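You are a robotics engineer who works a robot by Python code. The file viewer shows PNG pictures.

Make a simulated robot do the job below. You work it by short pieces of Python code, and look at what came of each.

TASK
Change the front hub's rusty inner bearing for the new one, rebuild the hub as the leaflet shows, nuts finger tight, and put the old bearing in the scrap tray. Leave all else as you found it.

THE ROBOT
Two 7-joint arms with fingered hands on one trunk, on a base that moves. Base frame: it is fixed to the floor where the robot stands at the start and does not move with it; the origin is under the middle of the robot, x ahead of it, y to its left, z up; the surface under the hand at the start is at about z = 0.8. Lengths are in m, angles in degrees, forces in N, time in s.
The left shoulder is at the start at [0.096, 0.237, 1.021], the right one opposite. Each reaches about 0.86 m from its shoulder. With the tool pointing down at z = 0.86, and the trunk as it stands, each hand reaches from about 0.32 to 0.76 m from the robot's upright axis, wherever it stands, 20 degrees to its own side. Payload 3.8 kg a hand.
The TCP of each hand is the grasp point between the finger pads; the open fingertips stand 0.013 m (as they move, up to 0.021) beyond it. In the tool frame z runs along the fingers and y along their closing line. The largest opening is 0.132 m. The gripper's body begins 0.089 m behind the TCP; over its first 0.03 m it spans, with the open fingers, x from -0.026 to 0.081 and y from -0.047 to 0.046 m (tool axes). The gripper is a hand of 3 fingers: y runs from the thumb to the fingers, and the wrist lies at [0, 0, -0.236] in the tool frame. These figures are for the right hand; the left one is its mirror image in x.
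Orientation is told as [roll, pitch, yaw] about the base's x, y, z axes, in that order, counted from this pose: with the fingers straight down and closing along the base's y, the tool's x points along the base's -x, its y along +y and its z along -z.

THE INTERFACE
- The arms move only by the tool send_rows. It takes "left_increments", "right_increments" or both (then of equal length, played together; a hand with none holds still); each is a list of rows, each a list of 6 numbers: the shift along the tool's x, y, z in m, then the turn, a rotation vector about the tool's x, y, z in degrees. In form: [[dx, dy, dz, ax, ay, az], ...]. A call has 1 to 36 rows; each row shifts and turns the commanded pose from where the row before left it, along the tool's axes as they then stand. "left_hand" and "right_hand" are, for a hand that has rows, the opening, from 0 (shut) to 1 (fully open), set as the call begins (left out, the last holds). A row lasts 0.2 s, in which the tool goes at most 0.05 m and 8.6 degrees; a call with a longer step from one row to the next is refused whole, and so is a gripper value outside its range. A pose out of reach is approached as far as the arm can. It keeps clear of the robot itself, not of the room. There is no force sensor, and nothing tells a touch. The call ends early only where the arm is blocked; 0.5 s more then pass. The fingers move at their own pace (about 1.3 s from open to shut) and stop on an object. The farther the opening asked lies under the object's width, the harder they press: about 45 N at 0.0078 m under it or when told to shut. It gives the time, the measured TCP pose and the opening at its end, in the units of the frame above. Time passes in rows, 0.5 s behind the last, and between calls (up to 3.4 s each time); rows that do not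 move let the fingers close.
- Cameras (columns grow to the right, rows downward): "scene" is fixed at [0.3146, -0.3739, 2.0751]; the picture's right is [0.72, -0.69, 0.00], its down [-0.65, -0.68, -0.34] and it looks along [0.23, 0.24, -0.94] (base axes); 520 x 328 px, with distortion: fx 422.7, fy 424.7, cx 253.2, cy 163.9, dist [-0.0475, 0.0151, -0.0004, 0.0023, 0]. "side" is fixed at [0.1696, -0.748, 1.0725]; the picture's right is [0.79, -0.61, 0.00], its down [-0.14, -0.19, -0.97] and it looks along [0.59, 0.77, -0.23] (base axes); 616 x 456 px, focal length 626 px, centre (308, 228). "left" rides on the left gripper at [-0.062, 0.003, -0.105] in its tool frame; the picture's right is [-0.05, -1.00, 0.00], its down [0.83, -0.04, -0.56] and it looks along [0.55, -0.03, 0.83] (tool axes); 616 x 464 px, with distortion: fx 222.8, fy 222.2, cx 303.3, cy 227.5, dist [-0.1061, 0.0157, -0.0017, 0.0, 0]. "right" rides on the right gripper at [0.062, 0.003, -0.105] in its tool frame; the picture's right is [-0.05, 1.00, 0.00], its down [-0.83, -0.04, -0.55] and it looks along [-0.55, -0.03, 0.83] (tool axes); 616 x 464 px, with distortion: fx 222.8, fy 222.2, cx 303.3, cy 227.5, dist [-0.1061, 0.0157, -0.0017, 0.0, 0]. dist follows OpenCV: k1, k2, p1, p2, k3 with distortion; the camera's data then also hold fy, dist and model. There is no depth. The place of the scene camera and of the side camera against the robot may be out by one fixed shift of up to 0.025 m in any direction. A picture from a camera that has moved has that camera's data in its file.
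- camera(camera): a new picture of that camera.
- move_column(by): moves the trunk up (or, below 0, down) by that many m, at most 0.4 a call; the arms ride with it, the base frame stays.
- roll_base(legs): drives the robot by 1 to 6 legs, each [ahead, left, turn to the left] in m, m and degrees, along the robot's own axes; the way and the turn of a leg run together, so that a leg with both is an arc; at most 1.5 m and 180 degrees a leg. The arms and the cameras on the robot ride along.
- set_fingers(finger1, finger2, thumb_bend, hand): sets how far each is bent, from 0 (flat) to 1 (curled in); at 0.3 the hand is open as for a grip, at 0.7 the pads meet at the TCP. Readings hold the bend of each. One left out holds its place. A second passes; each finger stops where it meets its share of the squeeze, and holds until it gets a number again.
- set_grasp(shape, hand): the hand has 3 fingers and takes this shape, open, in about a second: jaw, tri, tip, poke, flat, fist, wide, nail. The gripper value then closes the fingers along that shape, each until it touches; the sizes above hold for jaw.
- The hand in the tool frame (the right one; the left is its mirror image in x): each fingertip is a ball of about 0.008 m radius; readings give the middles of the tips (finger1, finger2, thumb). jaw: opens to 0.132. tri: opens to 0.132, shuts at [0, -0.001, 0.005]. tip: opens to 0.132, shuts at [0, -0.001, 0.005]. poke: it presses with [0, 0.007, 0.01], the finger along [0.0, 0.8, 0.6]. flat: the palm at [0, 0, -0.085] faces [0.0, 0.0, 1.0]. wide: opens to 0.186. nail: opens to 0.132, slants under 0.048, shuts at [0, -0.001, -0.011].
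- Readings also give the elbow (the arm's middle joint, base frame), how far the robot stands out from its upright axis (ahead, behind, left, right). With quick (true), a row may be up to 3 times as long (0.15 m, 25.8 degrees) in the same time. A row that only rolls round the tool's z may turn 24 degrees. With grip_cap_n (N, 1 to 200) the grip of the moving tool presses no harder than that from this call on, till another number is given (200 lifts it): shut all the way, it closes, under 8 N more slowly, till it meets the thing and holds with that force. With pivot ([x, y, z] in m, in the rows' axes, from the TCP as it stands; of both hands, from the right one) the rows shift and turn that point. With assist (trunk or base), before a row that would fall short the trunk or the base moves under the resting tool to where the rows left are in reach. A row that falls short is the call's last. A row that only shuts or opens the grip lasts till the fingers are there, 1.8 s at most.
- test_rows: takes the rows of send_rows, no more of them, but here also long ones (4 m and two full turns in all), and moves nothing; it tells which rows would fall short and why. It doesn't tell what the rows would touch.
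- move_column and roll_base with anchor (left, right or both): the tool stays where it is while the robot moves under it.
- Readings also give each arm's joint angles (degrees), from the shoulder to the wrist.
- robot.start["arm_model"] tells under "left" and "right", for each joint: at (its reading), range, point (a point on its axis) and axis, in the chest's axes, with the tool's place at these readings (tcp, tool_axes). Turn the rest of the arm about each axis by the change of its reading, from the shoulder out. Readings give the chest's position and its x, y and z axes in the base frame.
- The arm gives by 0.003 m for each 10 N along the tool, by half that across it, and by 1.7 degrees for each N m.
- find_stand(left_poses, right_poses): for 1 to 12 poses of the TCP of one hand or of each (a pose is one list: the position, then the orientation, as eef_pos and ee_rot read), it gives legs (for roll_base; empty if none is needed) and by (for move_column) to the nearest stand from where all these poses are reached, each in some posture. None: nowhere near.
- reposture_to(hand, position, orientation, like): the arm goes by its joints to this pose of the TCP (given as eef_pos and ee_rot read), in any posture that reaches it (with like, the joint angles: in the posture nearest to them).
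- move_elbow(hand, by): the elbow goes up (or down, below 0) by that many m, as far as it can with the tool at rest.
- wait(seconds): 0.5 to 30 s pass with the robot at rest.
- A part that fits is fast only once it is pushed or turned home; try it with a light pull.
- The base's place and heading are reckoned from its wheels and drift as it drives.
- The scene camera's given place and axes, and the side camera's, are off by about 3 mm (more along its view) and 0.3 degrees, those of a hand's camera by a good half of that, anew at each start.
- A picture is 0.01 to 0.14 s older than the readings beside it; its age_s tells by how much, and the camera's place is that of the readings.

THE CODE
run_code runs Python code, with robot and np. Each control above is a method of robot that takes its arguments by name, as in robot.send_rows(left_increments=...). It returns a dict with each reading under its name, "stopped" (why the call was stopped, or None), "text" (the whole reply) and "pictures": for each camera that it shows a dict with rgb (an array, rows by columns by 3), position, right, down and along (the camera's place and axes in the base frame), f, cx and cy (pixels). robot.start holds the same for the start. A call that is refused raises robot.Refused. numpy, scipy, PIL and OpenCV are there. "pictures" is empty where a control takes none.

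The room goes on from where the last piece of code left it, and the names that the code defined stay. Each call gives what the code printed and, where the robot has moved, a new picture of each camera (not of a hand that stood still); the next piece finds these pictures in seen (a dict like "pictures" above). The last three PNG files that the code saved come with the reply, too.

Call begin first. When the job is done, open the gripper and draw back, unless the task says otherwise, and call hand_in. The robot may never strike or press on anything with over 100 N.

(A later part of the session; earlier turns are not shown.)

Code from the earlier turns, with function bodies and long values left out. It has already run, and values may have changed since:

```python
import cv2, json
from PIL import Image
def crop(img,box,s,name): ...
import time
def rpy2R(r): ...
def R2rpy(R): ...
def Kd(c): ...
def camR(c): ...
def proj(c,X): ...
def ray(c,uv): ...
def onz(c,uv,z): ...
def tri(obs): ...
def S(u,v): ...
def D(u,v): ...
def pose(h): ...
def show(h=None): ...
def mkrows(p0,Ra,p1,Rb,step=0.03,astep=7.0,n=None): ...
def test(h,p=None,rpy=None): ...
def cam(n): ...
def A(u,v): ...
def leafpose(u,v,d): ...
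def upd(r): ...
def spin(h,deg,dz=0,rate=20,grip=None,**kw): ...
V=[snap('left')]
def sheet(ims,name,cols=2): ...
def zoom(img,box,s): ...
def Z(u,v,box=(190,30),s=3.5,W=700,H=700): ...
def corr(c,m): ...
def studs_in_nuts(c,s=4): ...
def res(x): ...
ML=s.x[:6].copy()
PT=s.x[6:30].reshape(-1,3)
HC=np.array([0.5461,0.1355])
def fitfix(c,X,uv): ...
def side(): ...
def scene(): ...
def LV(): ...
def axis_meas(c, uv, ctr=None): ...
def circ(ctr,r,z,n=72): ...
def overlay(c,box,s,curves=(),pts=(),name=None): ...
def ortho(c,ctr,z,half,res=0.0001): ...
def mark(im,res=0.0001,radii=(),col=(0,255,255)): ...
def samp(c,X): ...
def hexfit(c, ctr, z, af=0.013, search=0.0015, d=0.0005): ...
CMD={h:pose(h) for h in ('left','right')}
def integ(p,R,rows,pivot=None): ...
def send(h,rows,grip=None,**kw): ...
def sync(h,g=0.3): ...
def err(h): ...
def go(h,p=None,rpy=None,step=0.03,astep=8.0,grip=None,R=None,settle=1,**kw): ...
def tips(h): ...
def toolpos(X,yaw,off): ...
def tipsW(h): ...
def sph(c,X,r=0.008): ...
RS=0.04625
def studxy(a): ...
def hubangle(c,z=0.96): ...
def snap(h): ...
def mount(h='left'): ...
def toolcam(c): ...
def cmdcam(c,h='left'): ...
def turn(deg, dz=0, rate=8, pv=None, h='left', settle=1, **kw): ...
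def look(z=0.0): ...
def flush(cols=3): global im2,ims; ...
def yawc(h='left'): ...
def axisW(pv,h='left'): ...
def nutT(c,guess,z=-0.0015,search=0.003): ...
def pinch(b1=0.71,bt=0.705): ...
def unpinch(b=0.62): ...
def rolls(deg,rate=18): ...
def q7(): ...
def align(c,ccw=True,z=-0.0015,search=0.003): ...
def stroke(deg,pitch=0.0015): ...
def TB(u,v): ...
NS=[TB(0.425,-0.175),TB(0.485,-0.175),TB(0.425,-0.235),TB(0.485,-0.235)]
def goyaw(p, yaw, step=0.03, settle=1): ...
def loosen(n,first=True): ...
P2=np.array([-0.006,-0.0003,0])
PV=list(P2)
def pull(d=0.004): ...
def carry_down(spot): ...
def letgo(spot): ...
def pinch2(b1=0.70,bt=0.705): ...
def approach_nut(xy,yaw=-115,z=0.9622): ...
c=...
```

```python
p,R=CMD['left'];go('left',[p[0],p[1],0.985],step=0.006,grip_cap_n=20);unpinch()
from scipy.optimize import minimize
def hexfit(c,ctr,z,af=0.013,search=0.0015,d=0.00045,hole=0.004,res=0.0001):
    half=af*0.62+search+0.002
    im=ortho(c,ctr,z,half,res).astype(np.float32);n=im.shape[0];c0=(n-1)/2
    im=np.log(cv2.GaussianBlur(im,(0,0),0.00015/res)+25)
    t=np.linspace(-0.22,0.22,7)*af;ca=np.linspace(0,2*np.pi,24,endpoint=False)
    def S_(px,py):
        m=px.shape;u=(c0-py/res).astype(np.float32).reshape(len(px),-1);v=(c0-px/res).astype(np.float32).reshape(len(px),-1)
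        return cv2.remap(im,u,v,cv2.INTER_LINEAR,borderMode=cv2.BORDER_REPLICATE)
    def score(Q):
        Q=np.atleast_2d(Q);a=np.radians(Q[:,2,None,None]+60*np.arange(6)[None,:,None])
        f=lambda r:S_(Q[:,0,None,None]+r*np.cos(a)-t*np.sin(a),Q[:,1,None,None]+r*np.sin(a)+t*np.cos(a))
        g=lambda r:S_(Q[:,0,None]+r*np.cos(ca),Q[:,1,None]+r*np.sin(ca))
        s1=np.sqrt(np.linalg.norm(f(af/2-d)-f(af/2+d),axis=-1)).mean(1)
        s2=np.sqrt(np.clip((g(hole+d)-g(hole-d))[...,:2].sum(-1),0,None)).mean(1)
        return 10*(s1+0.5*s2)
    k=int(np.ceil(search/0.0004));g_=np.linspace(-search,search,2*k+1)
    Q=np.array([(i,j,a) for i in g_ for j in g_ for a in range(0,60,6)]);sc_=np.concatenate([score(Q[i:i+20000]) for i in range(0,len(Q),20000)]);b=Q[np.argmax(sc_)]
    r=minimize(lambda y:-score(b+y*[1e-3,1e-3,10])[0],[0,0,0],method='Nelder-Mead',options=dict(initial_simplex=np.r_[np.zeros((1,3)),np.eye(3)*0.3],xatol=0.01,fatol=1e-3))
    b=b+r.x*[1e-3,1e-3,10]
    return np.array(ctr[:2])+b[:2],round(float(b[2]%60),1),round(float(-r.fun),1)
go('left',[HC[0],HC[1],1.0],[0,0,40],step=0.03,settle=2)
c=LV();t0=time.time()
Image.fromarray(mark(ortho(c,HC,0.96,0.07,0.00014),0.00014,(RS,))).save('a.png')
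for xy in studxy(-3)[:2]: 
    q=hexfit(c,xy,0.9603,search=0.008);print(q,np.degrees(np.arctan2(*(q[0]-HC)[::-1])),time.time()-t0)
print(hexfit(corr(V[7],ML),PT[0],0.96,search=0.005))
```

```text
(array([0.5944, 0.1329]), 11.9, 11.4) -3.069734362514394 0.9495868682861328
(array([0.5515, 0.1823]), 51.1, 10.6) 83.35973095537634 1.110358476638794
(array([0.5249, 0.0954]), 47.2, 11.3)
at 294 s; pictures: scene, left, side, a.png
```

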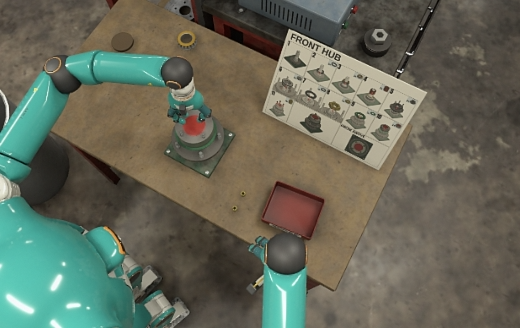

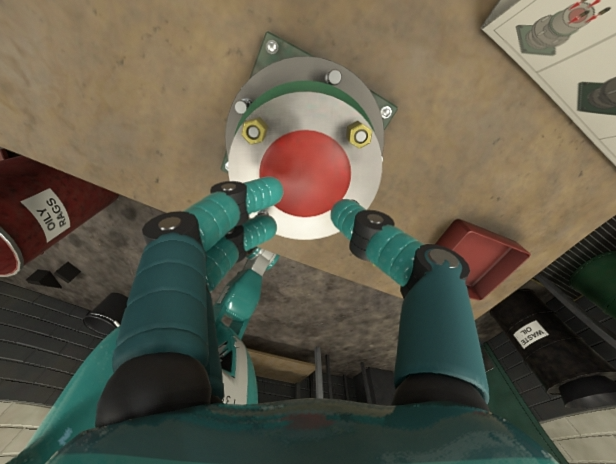

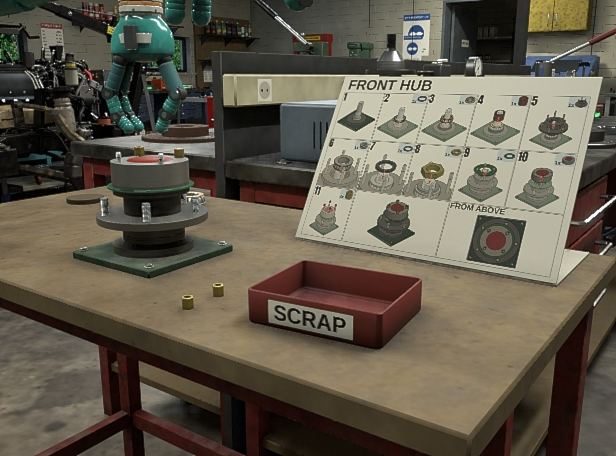

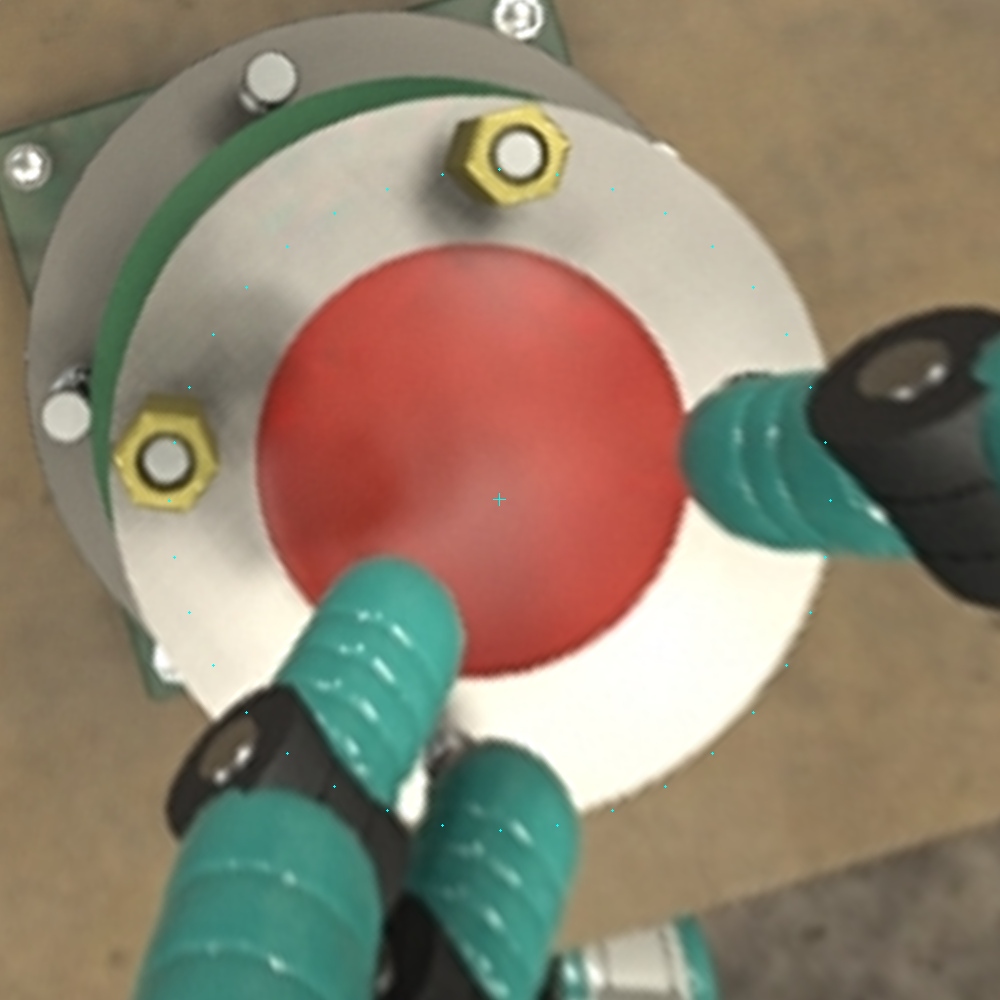

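```python
def centre(z,ccw=True,tol=0.0006,want=54.4):
    for it in range(4):
        c=LV();q,a,s_=nutT(c,P2,z,0.006)
        if s_<8.5: print('weak detection',q,a,s_);look();return False
        d=(want-a+30)%60-30
        if it==0:
            if ccw:
                while q7()+d>-108: d-=60
                while q7()+d<-169: d+=60
            else:
                while q7()+d<108: d+=60
                while q7()+d>169: d-=60
        e=q-P2[:2];print('  centre',(e*1000).round(1),a,s_,round(d))
        if np.abs(e).max()<tol and abs(d)<4: return True
        send('left',[[e[0],e[1],0,0,0,0]]+(rolls(d) if abs(d)>2 else [])+[[0]*6],pivot=PV)
        if np.abs(e).max()<2.5*tol and abs(d)<4: return True
    return True
def held(z,show_=True):
    c=look() if show_ else LV();q,a,s_=nutT(c,P2,z,0.004);e=q-P2[:2];t=tips('left');sp=t[0,1]-t[2,1]
    ok=np.abs(e).max()<0.0028 and s_>5.5 and sp>0.0125
    print('  held',(e*1000).round(1),a,s_,'spacing',round(sp,4),ok);return ok
approach_nut(studxy(-5)[1],z=0.9615)
if centre(-0.0008):
    pinch2()
    if held(-0.0008):
        for d in (36,36,54,72):
            send('left',rolls(d,18)+[[0]*6],pivot=PV);print(d)
            if not held(-0.0008): break
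flush()
```

```text
centre [ 1.4 -0.5] 10.4 11.2 44
  centre [-0.5  0.4] 55.2 11.5 -1
-71.0 (array([ 1.2, -0.2, -2.4]), array([-0.1, -0. , -0.1])) [[-0.012, 0.0079, 0.0046], [0.0114, 0.0239, 0.005], [0.0001, -0.0095, 0.0028]] 0.0054
  held [-1.3 -0.9] 20.4 9.3 spacing 0.0174 True
36
-35.0 (array([-1.2, -0.7, -1.3]), array([ 0.1,  0.1, -0. ])) [[-0.0125, 0.0098, 0.005], [0.0114, 0.0239, 0.005], [-0.0002, -0.0092, 0.0036]] 0.0066
  held [-0.5  0.3] 56.9 11.4 spacing 0.019 True
36
1.0 (array([ 0.5, -0.9, -0.1]), array([-0. ,  0.2, -0.1])) [[-0.0121, 0.0067, 0.0048], [0.0114, 0.0239, 0.005], [-0.0001, -0.0102, 0.0047]] 0.0058
  held [-0.3 -0.5] 57.6 10.6 spacing 0.0169 True
54
55.0 (array([ 0.3, -1.6,  0.1]), array([-0.1, -0.2,  0.1])) [[-0.0123, 0.0105, 0.0053], [0.0114, 0.0239, 0.005], [0.0011, -0.0102, 0.0035]] 0.008
  held [0.2 0.5] 40.5 12.5 spacing 0.0207 True
72
127.0 (array([-0.1, -0.1,  1.1]), array([ 0.2, -0.2,  0. ])) [[-0.0122, 0.0078, 0.0044], [0.0114, 0.0239, 0.005], [0.0011, -0.0102, 0.0035]] 0.0063
  held [2.4 1.5] 37.7 11.6 spacing 0.018 True
at 307 s; pictures: scene, left, side, a.png, b.png
```

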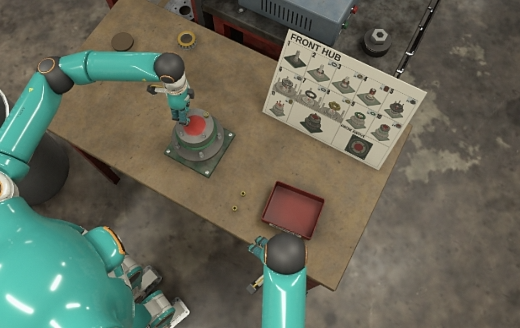

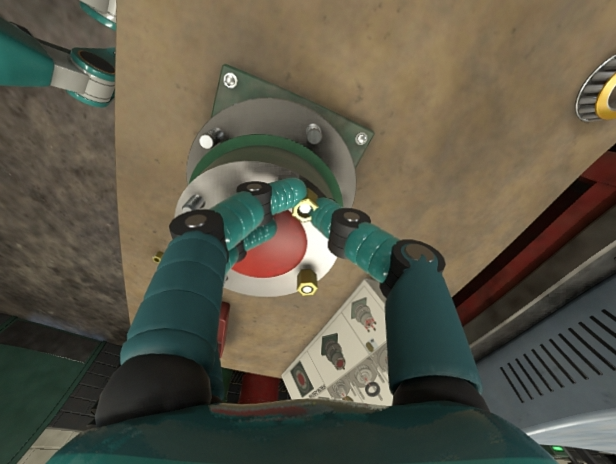

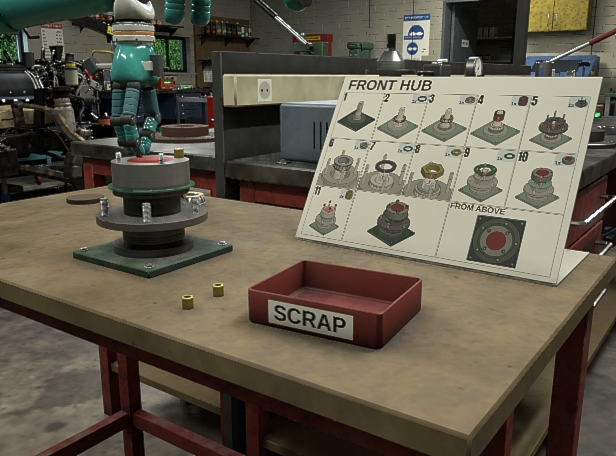

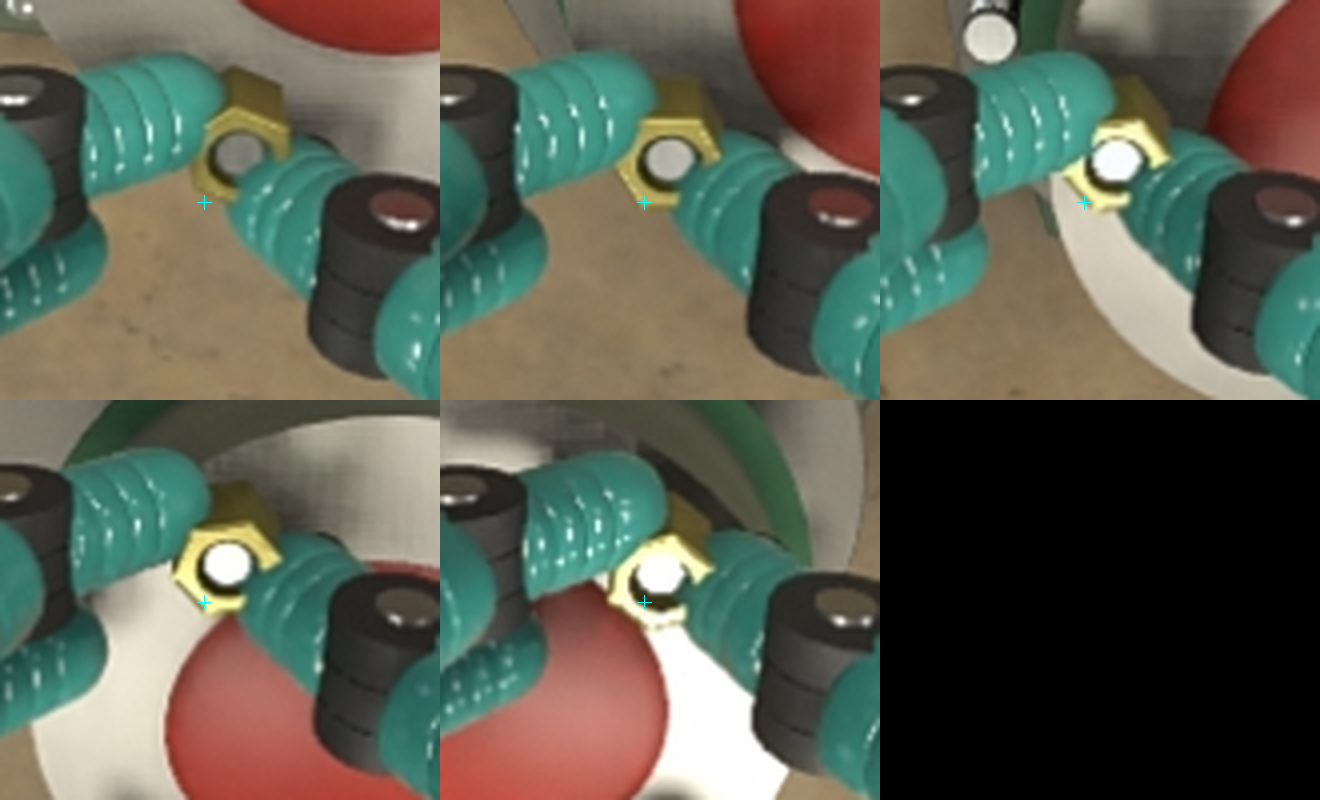

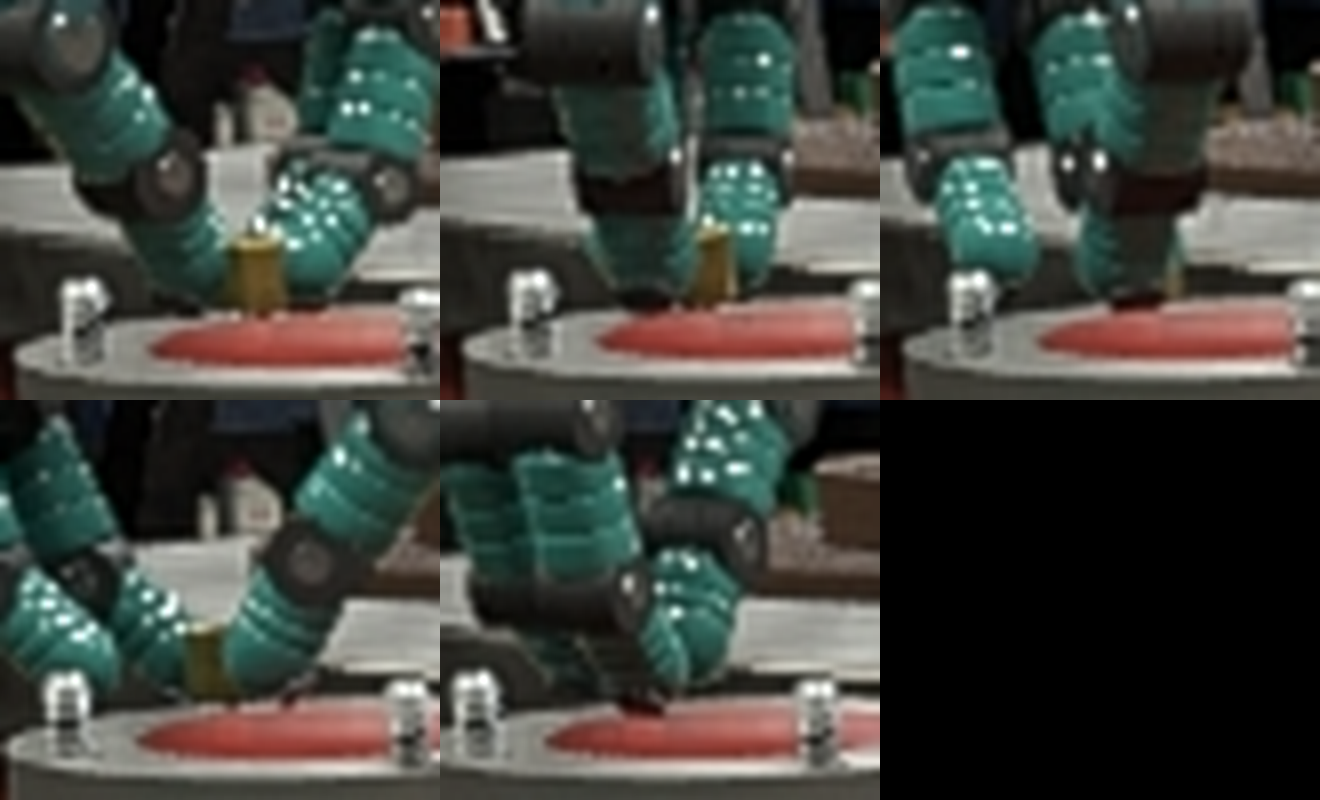

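```python
def full_stroke(z,ccw=True,dz=0.0,parts=2,b=(0.70,0.705)):
    unpinch();send('left',rolls(-(q7()+140) if ccw else 140-q7())+[[0,0,-dz,0,0,0],[0]*6],pivot=PV)
    if not centre(z,ccw): return 0
    pinch2(*b)
    if not held(z,False): return 0
    D_=(165-q7()) if ccw else (-165-q7());tot=0
    for k in range(parts):
        send('left',rolls(D_/parts)+[[0]*6],pivot=PV);tot+=D_/parts
        if not held(z,k==parts-1): break
    print('turned',round(tot));return tot
t0=time.time()
full_stroke(-0.0018,dz=0.0003)
full_stroke(-0.0025,dz=0.0005)
c=pull();print(time.time()-t0)
flush()
```

```text
centre [-1.3  1.2] 35.4 11.2 19
  centre [ 0.7 -0.4] 55.9 11.1 -2
  held [-1.6  1.7] 1.1 10.0 spacing 0.0174 True
  held [-0.4  0. ] 3.2 13.4 spacing 0.0167 True
-155.2 (array([ 0.1, -1.2, -0.4]), array([ 0.3,  0.1, -0.1])) [[-0.0128, 0.008, 0.0057], [0.0112, 0.0251, 0.0054], [-0.0003, -0.0091, 0.004]] 0.0062
  held [-0.5  0.3] 1.6 9.0 spacing 0.0171 True
turned 286
  centre [-0.8 -0.7] 51.4 11.4 3
  held [0.1 1.1] 7.7 9.9 spacing 0.0158 True
  held [-0.4  0.6] 55.6 13.1 spacing 0.0183 True
-155.3 (array([-0.3, -2.1, -0. ]), array([-0.1,  0.2, -0.3])) [[-0.0116, 0.0058, 0.0065], [0.0117, 0.0233, 0.0054], [-0.0002, -0.0133, 0.0021]] 0.0072
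  held [-0.6 -1.5] 5.7 9.2 spacing 0.0191 True
turned 301
-155.3 (array([ 0.9, -1.1, -0.3]), array([-0.1,  0.2, -0.4])) [[-0.0124, 0.0092, 0.0068], [0.0117, 0.0233, 0.0054], [-0.0002, -0.0101, 0.0043]] 0.0081
178.56937527656555
at 335 s; pictures: scene, left, side, a.png, b.png
```

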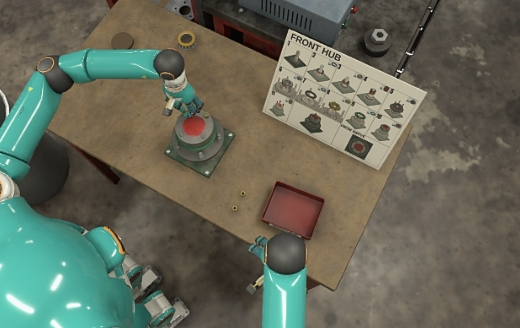

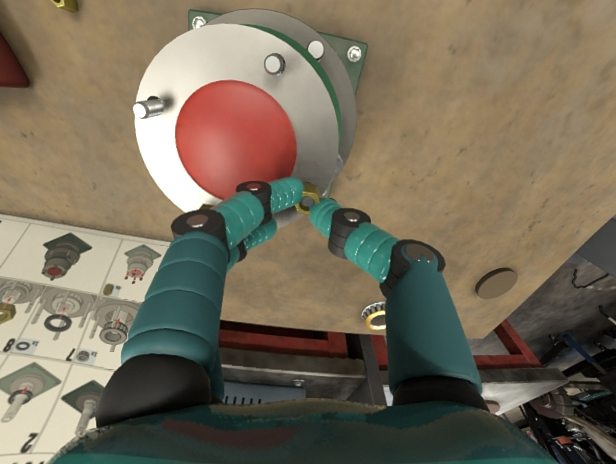

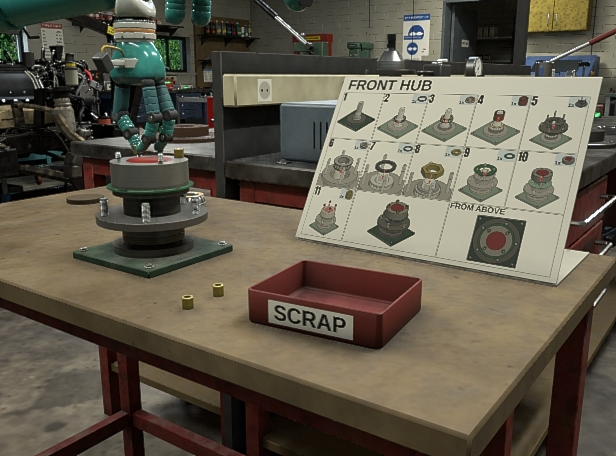

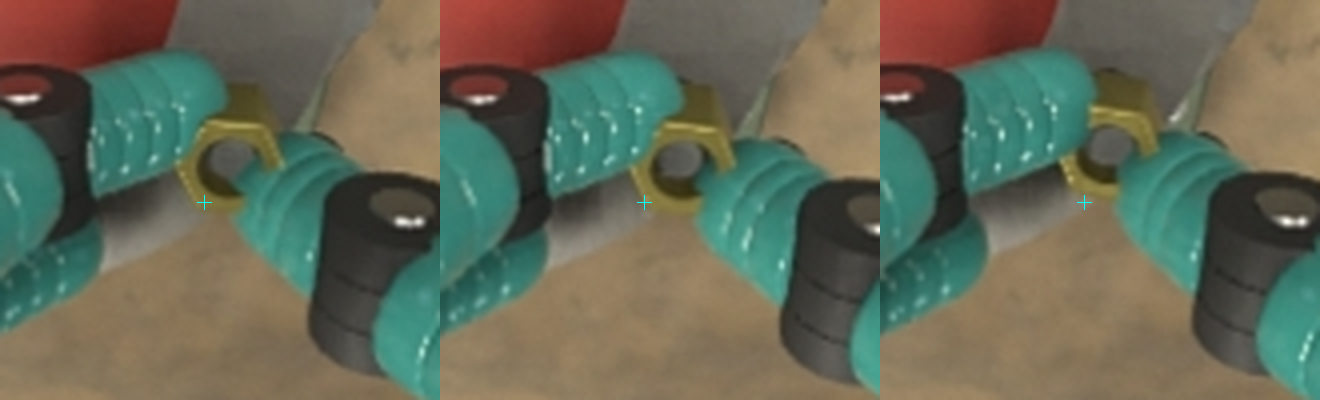

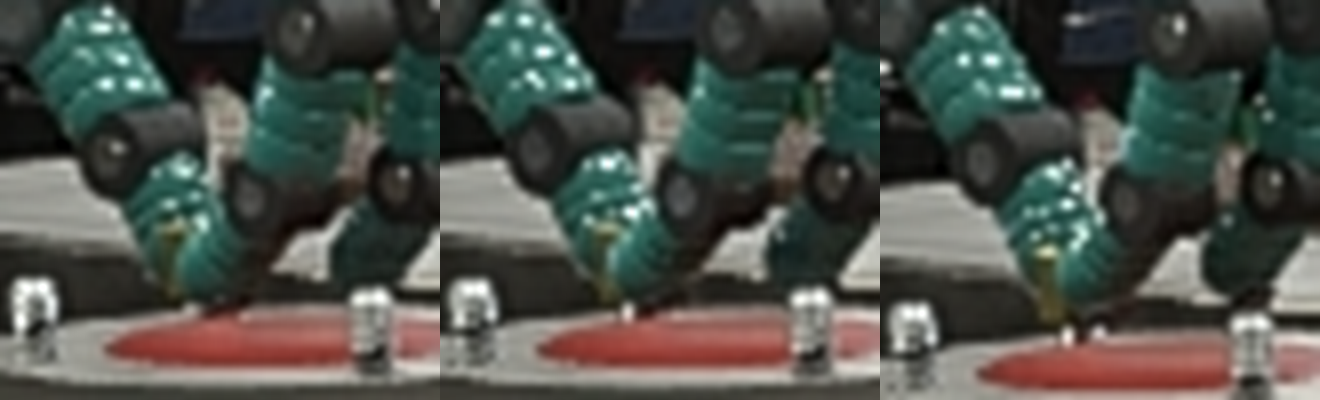

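```python
def final_stroke(z,dz=0.0):
    unpinch();send('left',rolls(-(q7()+140))+[[0,0,-dz,0,0,0],[0]*6],pivot=PV)
    if not centre(z): return 0
    pinch2()
    if not held(z,True): return 0
    D_=165-q7()-64
    send('left',rolls(D_)+[[0]*6],pivot=PV)
    if not held(z,True): return 0
    send('left',[[0,0,-0.0007,0,0,-8]]*8+[[0]*6],pivot=PV);held(z,True)
final_stroke(-0.002,dz=-0.003);print(CMD['left'][0])
flush()
```

```text
centre [0.4 0.3] 56.4 11.4 -2
-99.3 (array([-2. , -1. ,  1.3]), array([ 0.1, -0. ,  0.1])) [[-0.0118, 0.0121, 0.0068], [0.0117, 0.0233, 0.0054], [-0.0001, -0.0095, 0.0038]] 0.0093
  held [-0.2  3.6] 2.3 11.1 spacing 0.0216 False
[0.5513 0.1874 0.9633]
at 342 s; pictures: scene, left, side, a.png, b.png
```

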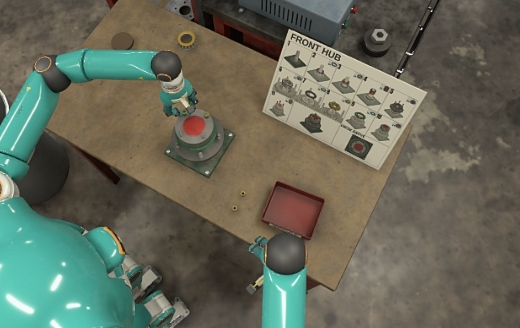

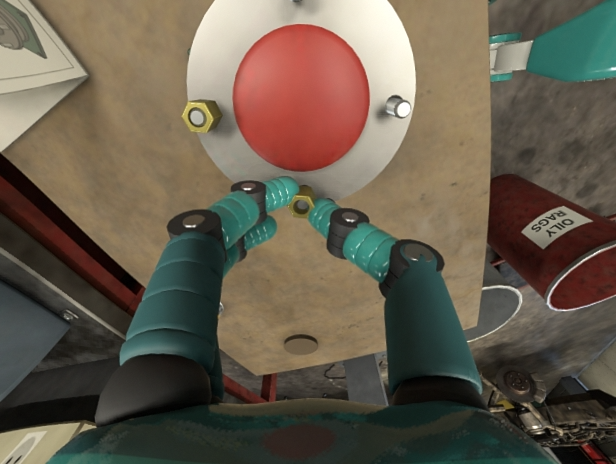

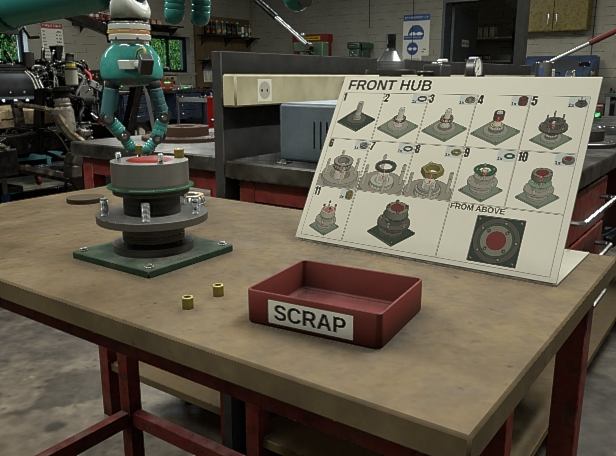

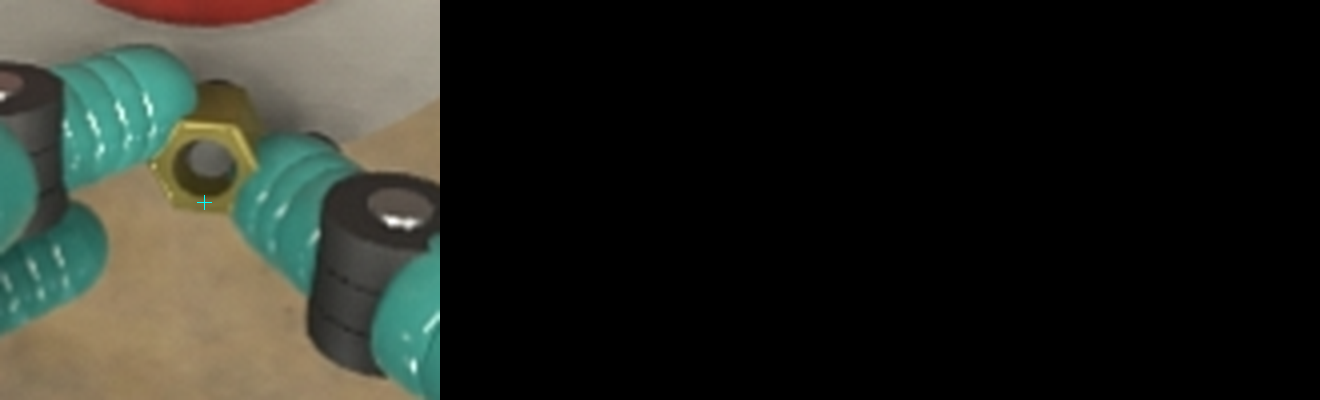

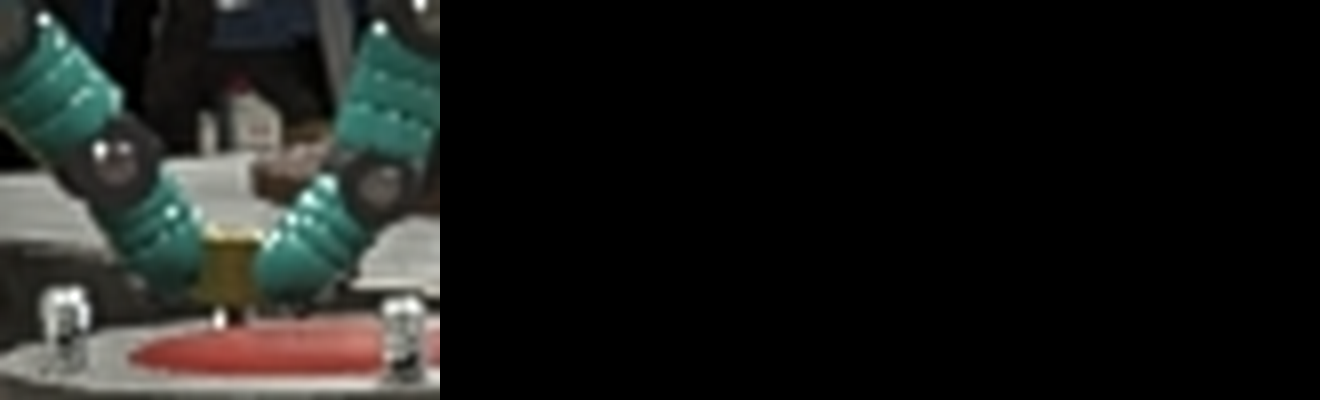

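```python
send('left',[[0,0,-0.0007,0,0,-8]]*8+[[0]*6],pivot=[-0.006,0.002,0]);held(-0.002,True)
flush()
```

```text
-35.3 (array([-0. , -1.8,  1.3]), array([ 0.1,  0.1, -0.1])) [[-0.0125, 0.0139, 0.008], [0.0117, 0.0233, 0.0054], [0.0002, -0.0074, 0.0031]] 0.0094
  held [-0.9  2.9] 55.5 7.2 spacing 0.0213 False
at 344 s; pictures: scene, left, side, a.png, b.png
```

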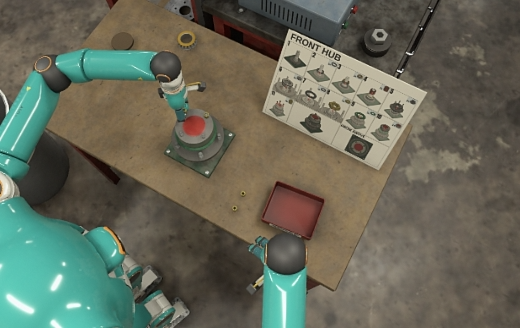

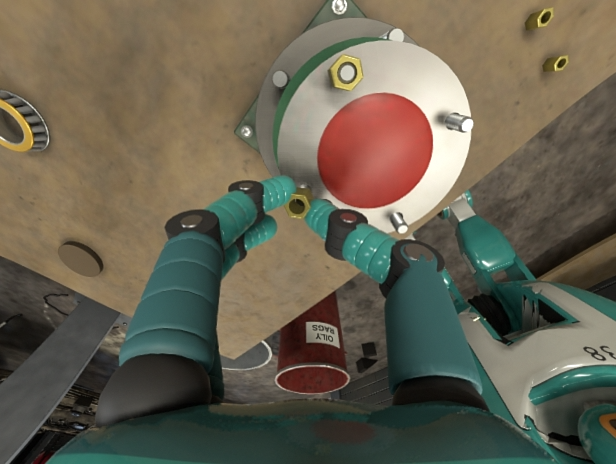

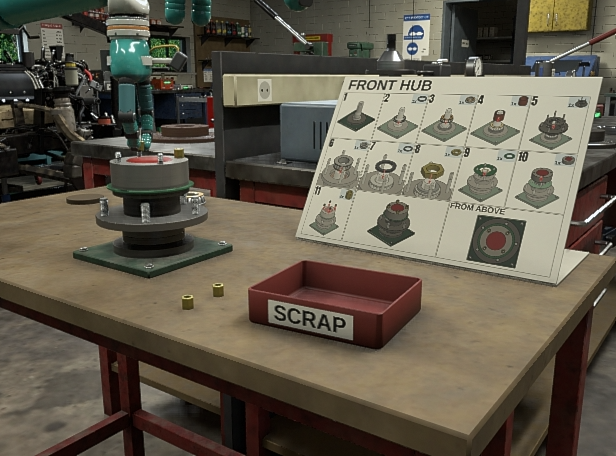

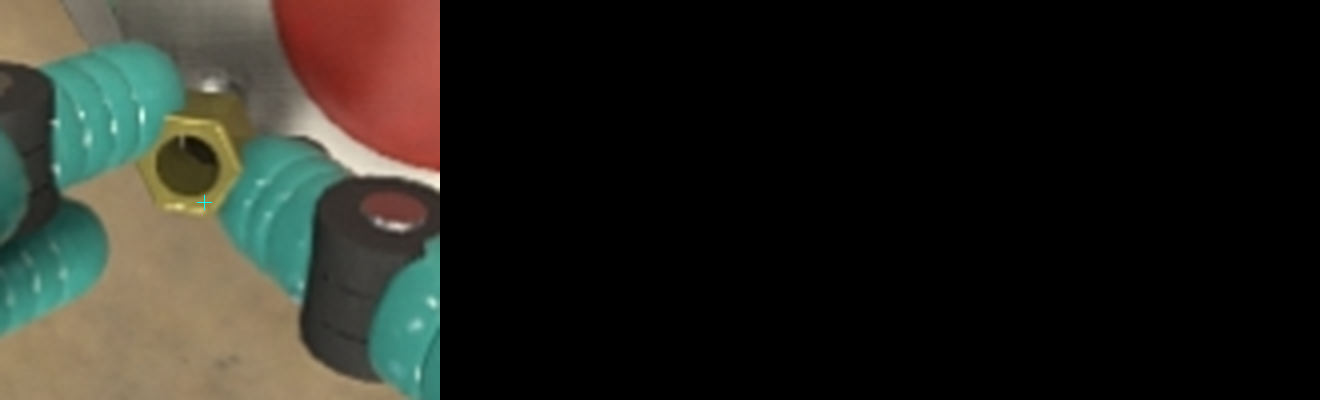

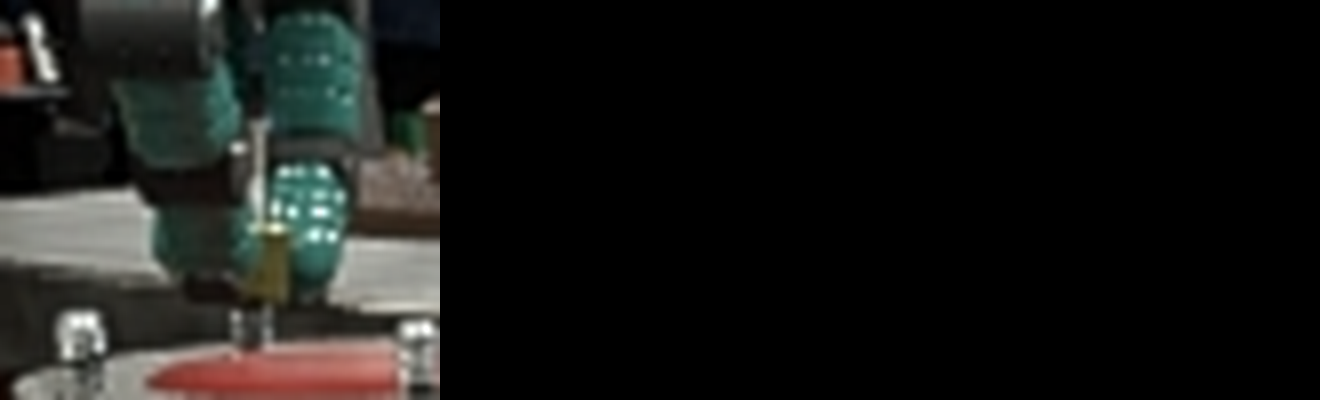

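```python
send('left',[[0,0,0.0014,0,0,0]]*4+[[0]*6],pivot=PV)
unpinch();send('left',[[0,0,0.0008,0,0,0]]+rolls(-(q7()+130))+[[0]*6],pivot=PV);look()
if centre(-0.003):
    pinch(0.675,0.675);pinch(0.695,0.695);held(-0.003)
    send('left',[[0,0,-0.0007,0,0,-8]]*8+[[0]*6],pivot=PV);held(-0.003,True)
flush()
```

```text
-91.3 (array([-0.6, -0.9, -0.4]), array([-0.1,  0.1, -0.2])) [[-0.0116, 0.0209, 0.0048], [0.0117, 0.0233, 0.0054], [0.0007, -0.0219, 0.0035]] 0.0292
  centre [ 2.1 -0. ] 53.4 11.1 1
  centre [0.1 0. ] 52.9 11.5 2
-91.3 (array([ 0.9, -1.9, -2.1]), array([-0.1,  0. , -0.1])) [[-0.0117, 0.01, 0.0048], [0.0117, 0.0233, 0.0054], [-0.0002, -0.0128, 0.0031]] 0.0103
  held [0.3 0. ] 55.7 11.5 spacing 0.0228 True
-27.3 (array([ 0.3, -0.6,  0.2]), array([0. , 0.1, 0.2])) [[-0.0119, 0.0111, 0.0063], [0.0117, 0.0233, 0.0054], [0.0006, -0.0124, 0.0066]] 0.011
  held [-2.   1.3] 0.0 12.8 spacing 0.0235 True
at 353 s; pictures: scene, left, side, a.png, b.png
```

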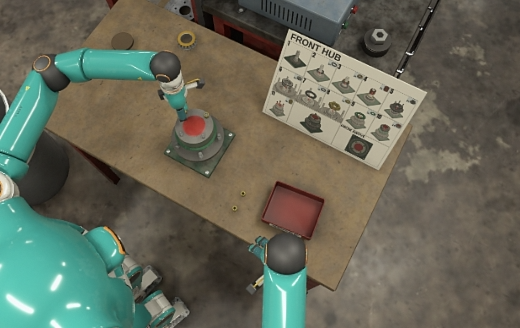

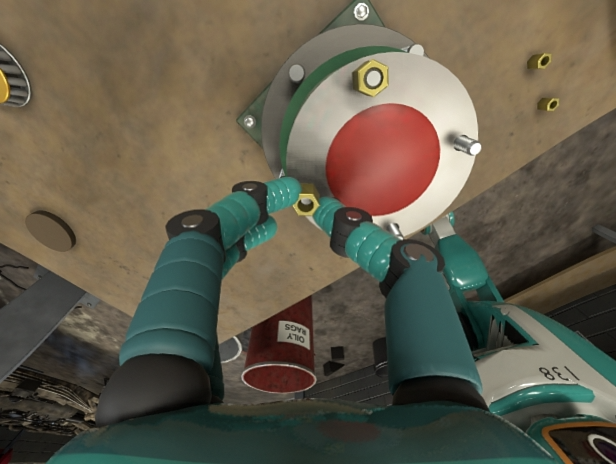

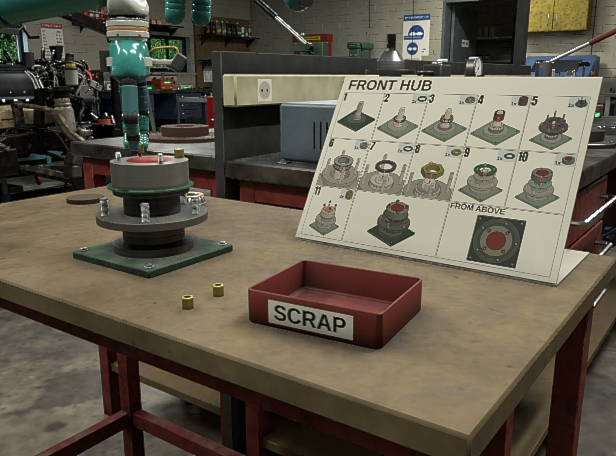

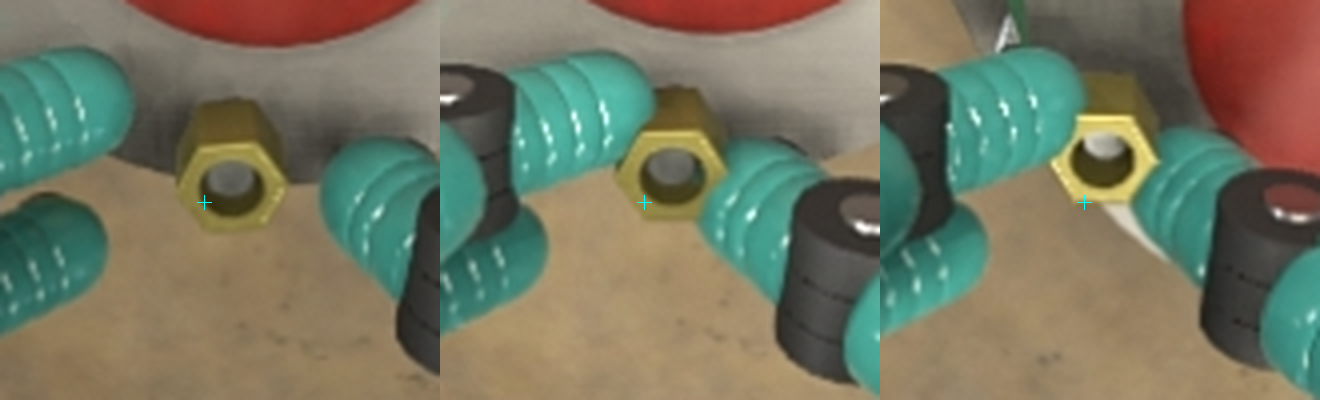

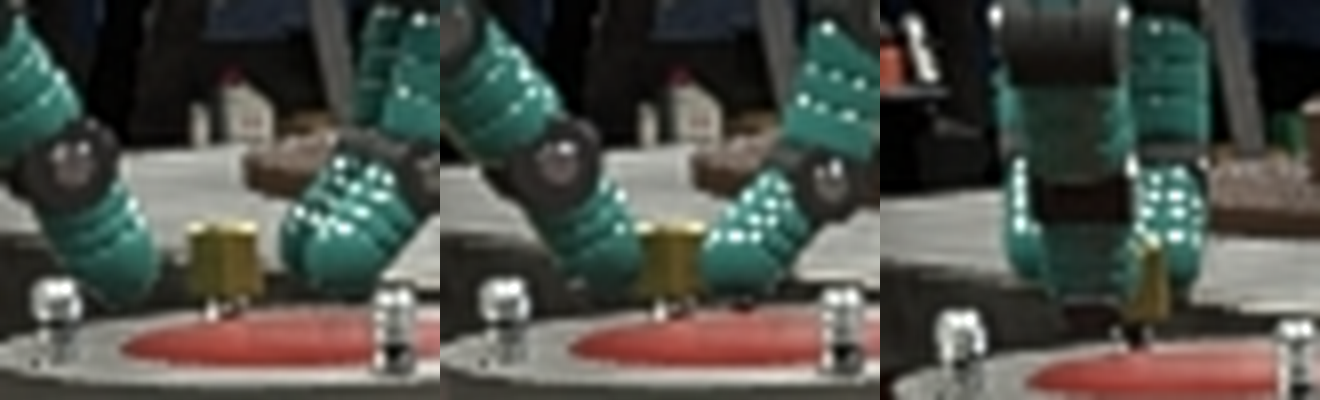

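```python
pinch(0.70,0.703)
send('left',[[0,0,-0.001,0,0,-4]]*5+[[0]*6],pivot=PV);held(0.001,True)
send('left',[[0,0,-0.0015,0,0,0]]*5+[[0]*6],pivot=PV);held(0.001,True)
flush()
```

```text
-7.3 (array([-1.3, -0.7,  0.4]), array([ 0.1, -0. , -0.1])) [[-0.0114, 0.0087, 0.0068], [0.0117, 0.0233, 0.0054], [0.0006, -0.0124, 0.0066]] 0.009
  held [-0.4  0.4] 6.7 11.7 spacing 0.0211 True
-7.3 (array([ 0.3, -2.2, -0. ]), array([ 0.1, -0. , -0.2])) [[-0.0114, 0.0087, 0.0068], [0.0117, 0.0233, 0.0054], [0.0006, -0.0124, 0.0066]] 0.009
  held [-0.2  0.1] 3.8 12.0 spacing 0.0211 True
at 357 s; pictures: scene, left, side, a.png, b.png
```

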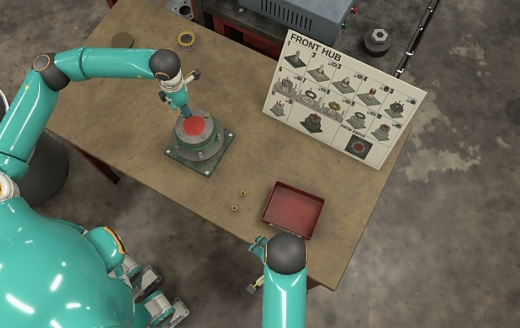

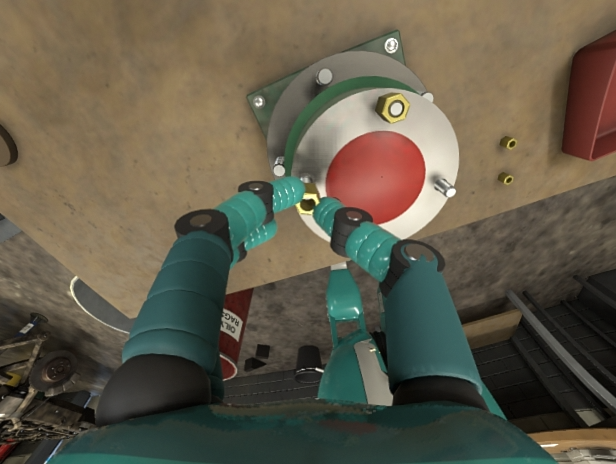

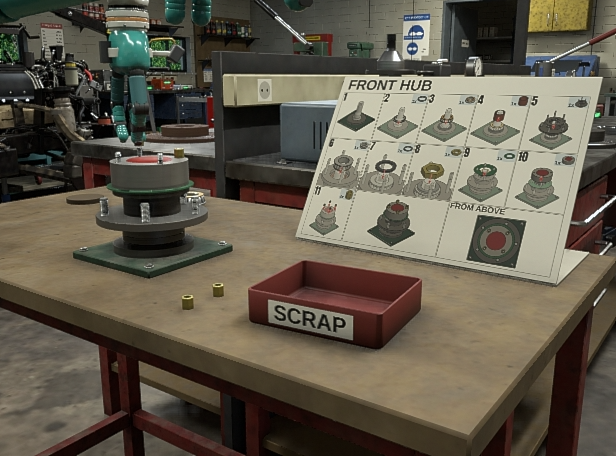

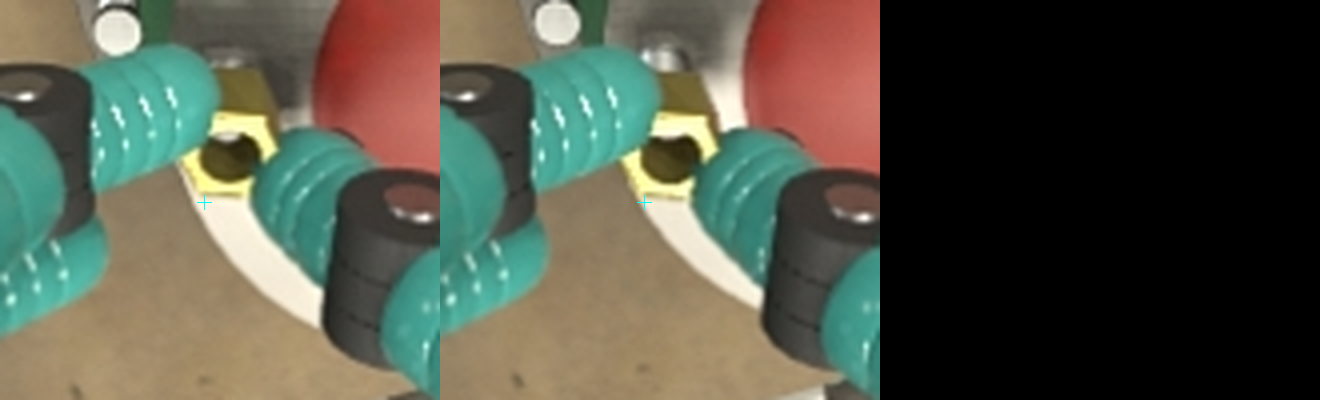

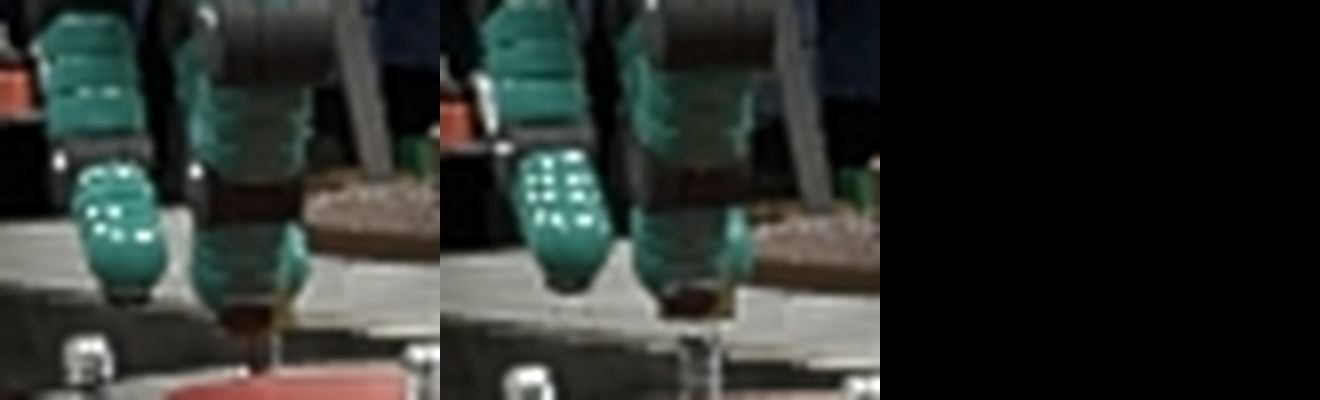

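```python
def carry_down(spot,yaw=-90,zt=0.8185):
    p,R=CMD['left'];go('left',[p[0],p[1],1.0],step=0.008,settle=0)
    send('left',rolls(yaw-yawc())+[[0]*6],pivot=PV)
    go('left',toolpos([*spot,1.0],yaw,P2),[0,0,yaw],step=0.025,settle=0)
    go('left',toolpos([*spot,0.83],yaw,P2),step=0.025,settle=0)
    go('left',toolpos([*spot,zt],yaw,P2),step=0.004,settle=2);c=look()
def letgo(spot):
    unpinch(0.68);c=look()
    unpinch(0.62);c=look();print(nutT(c,P2,0.002,0.006))
    p,R=CMD['left']
    go('left',[p[0],p[1],0.85],step=0.01,settle=0)
    go('left',[p[0],p[1],1.0],step=0.04,settle=0)
carry_down(NS[1]);letgo(NS[1]);flush()
go('left',[HC[0],HC[1],1.0],[0,0,-30],step=0.04,settle=2)
c=LV();q4=hexfit(c,studxy(-3)[0],0.9603,search=0.012);print(q4,np.degrees(np.arctan2(*(q4[0]-HC)[::-1])))
```

```text
-90.0 (array([-1.3, -0.7, -1.6]), array([0.1, 0.1, 0. ])) [[-0.0114, 0.0087, 0.0068], [0.0117, 0.0233, 0.0054], [0.0006, -0.0124, 0.0066]] 0.0089
-90.0 (array([-1.4, -0.7, -2. ]), array([0.1, 0.1, 0. ])) [[-0.0118, 0.0127, 0.0052], [0.0117, 0.0233, 0.0054], [-0.0005, -0.011, 0.0043]] 0.0124
-90.0 (array([-1.4, -0.8, -1.9]), array([0.1, 0.1, 0. ])) [[-0.0115, 0.0219, 0.0046], [0.0117, 0.0233, 0.0054], [-0.0011, -0.0234, 0.004]] 0.031
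(array([-0.0061,  0.0018]), 53.3, 14.1)
(array([0.5935, 0.1321]), 14.6, 10.7) -4.048300886432113
at 371 s; pictures: scene, left, side, a.png, b.png
```

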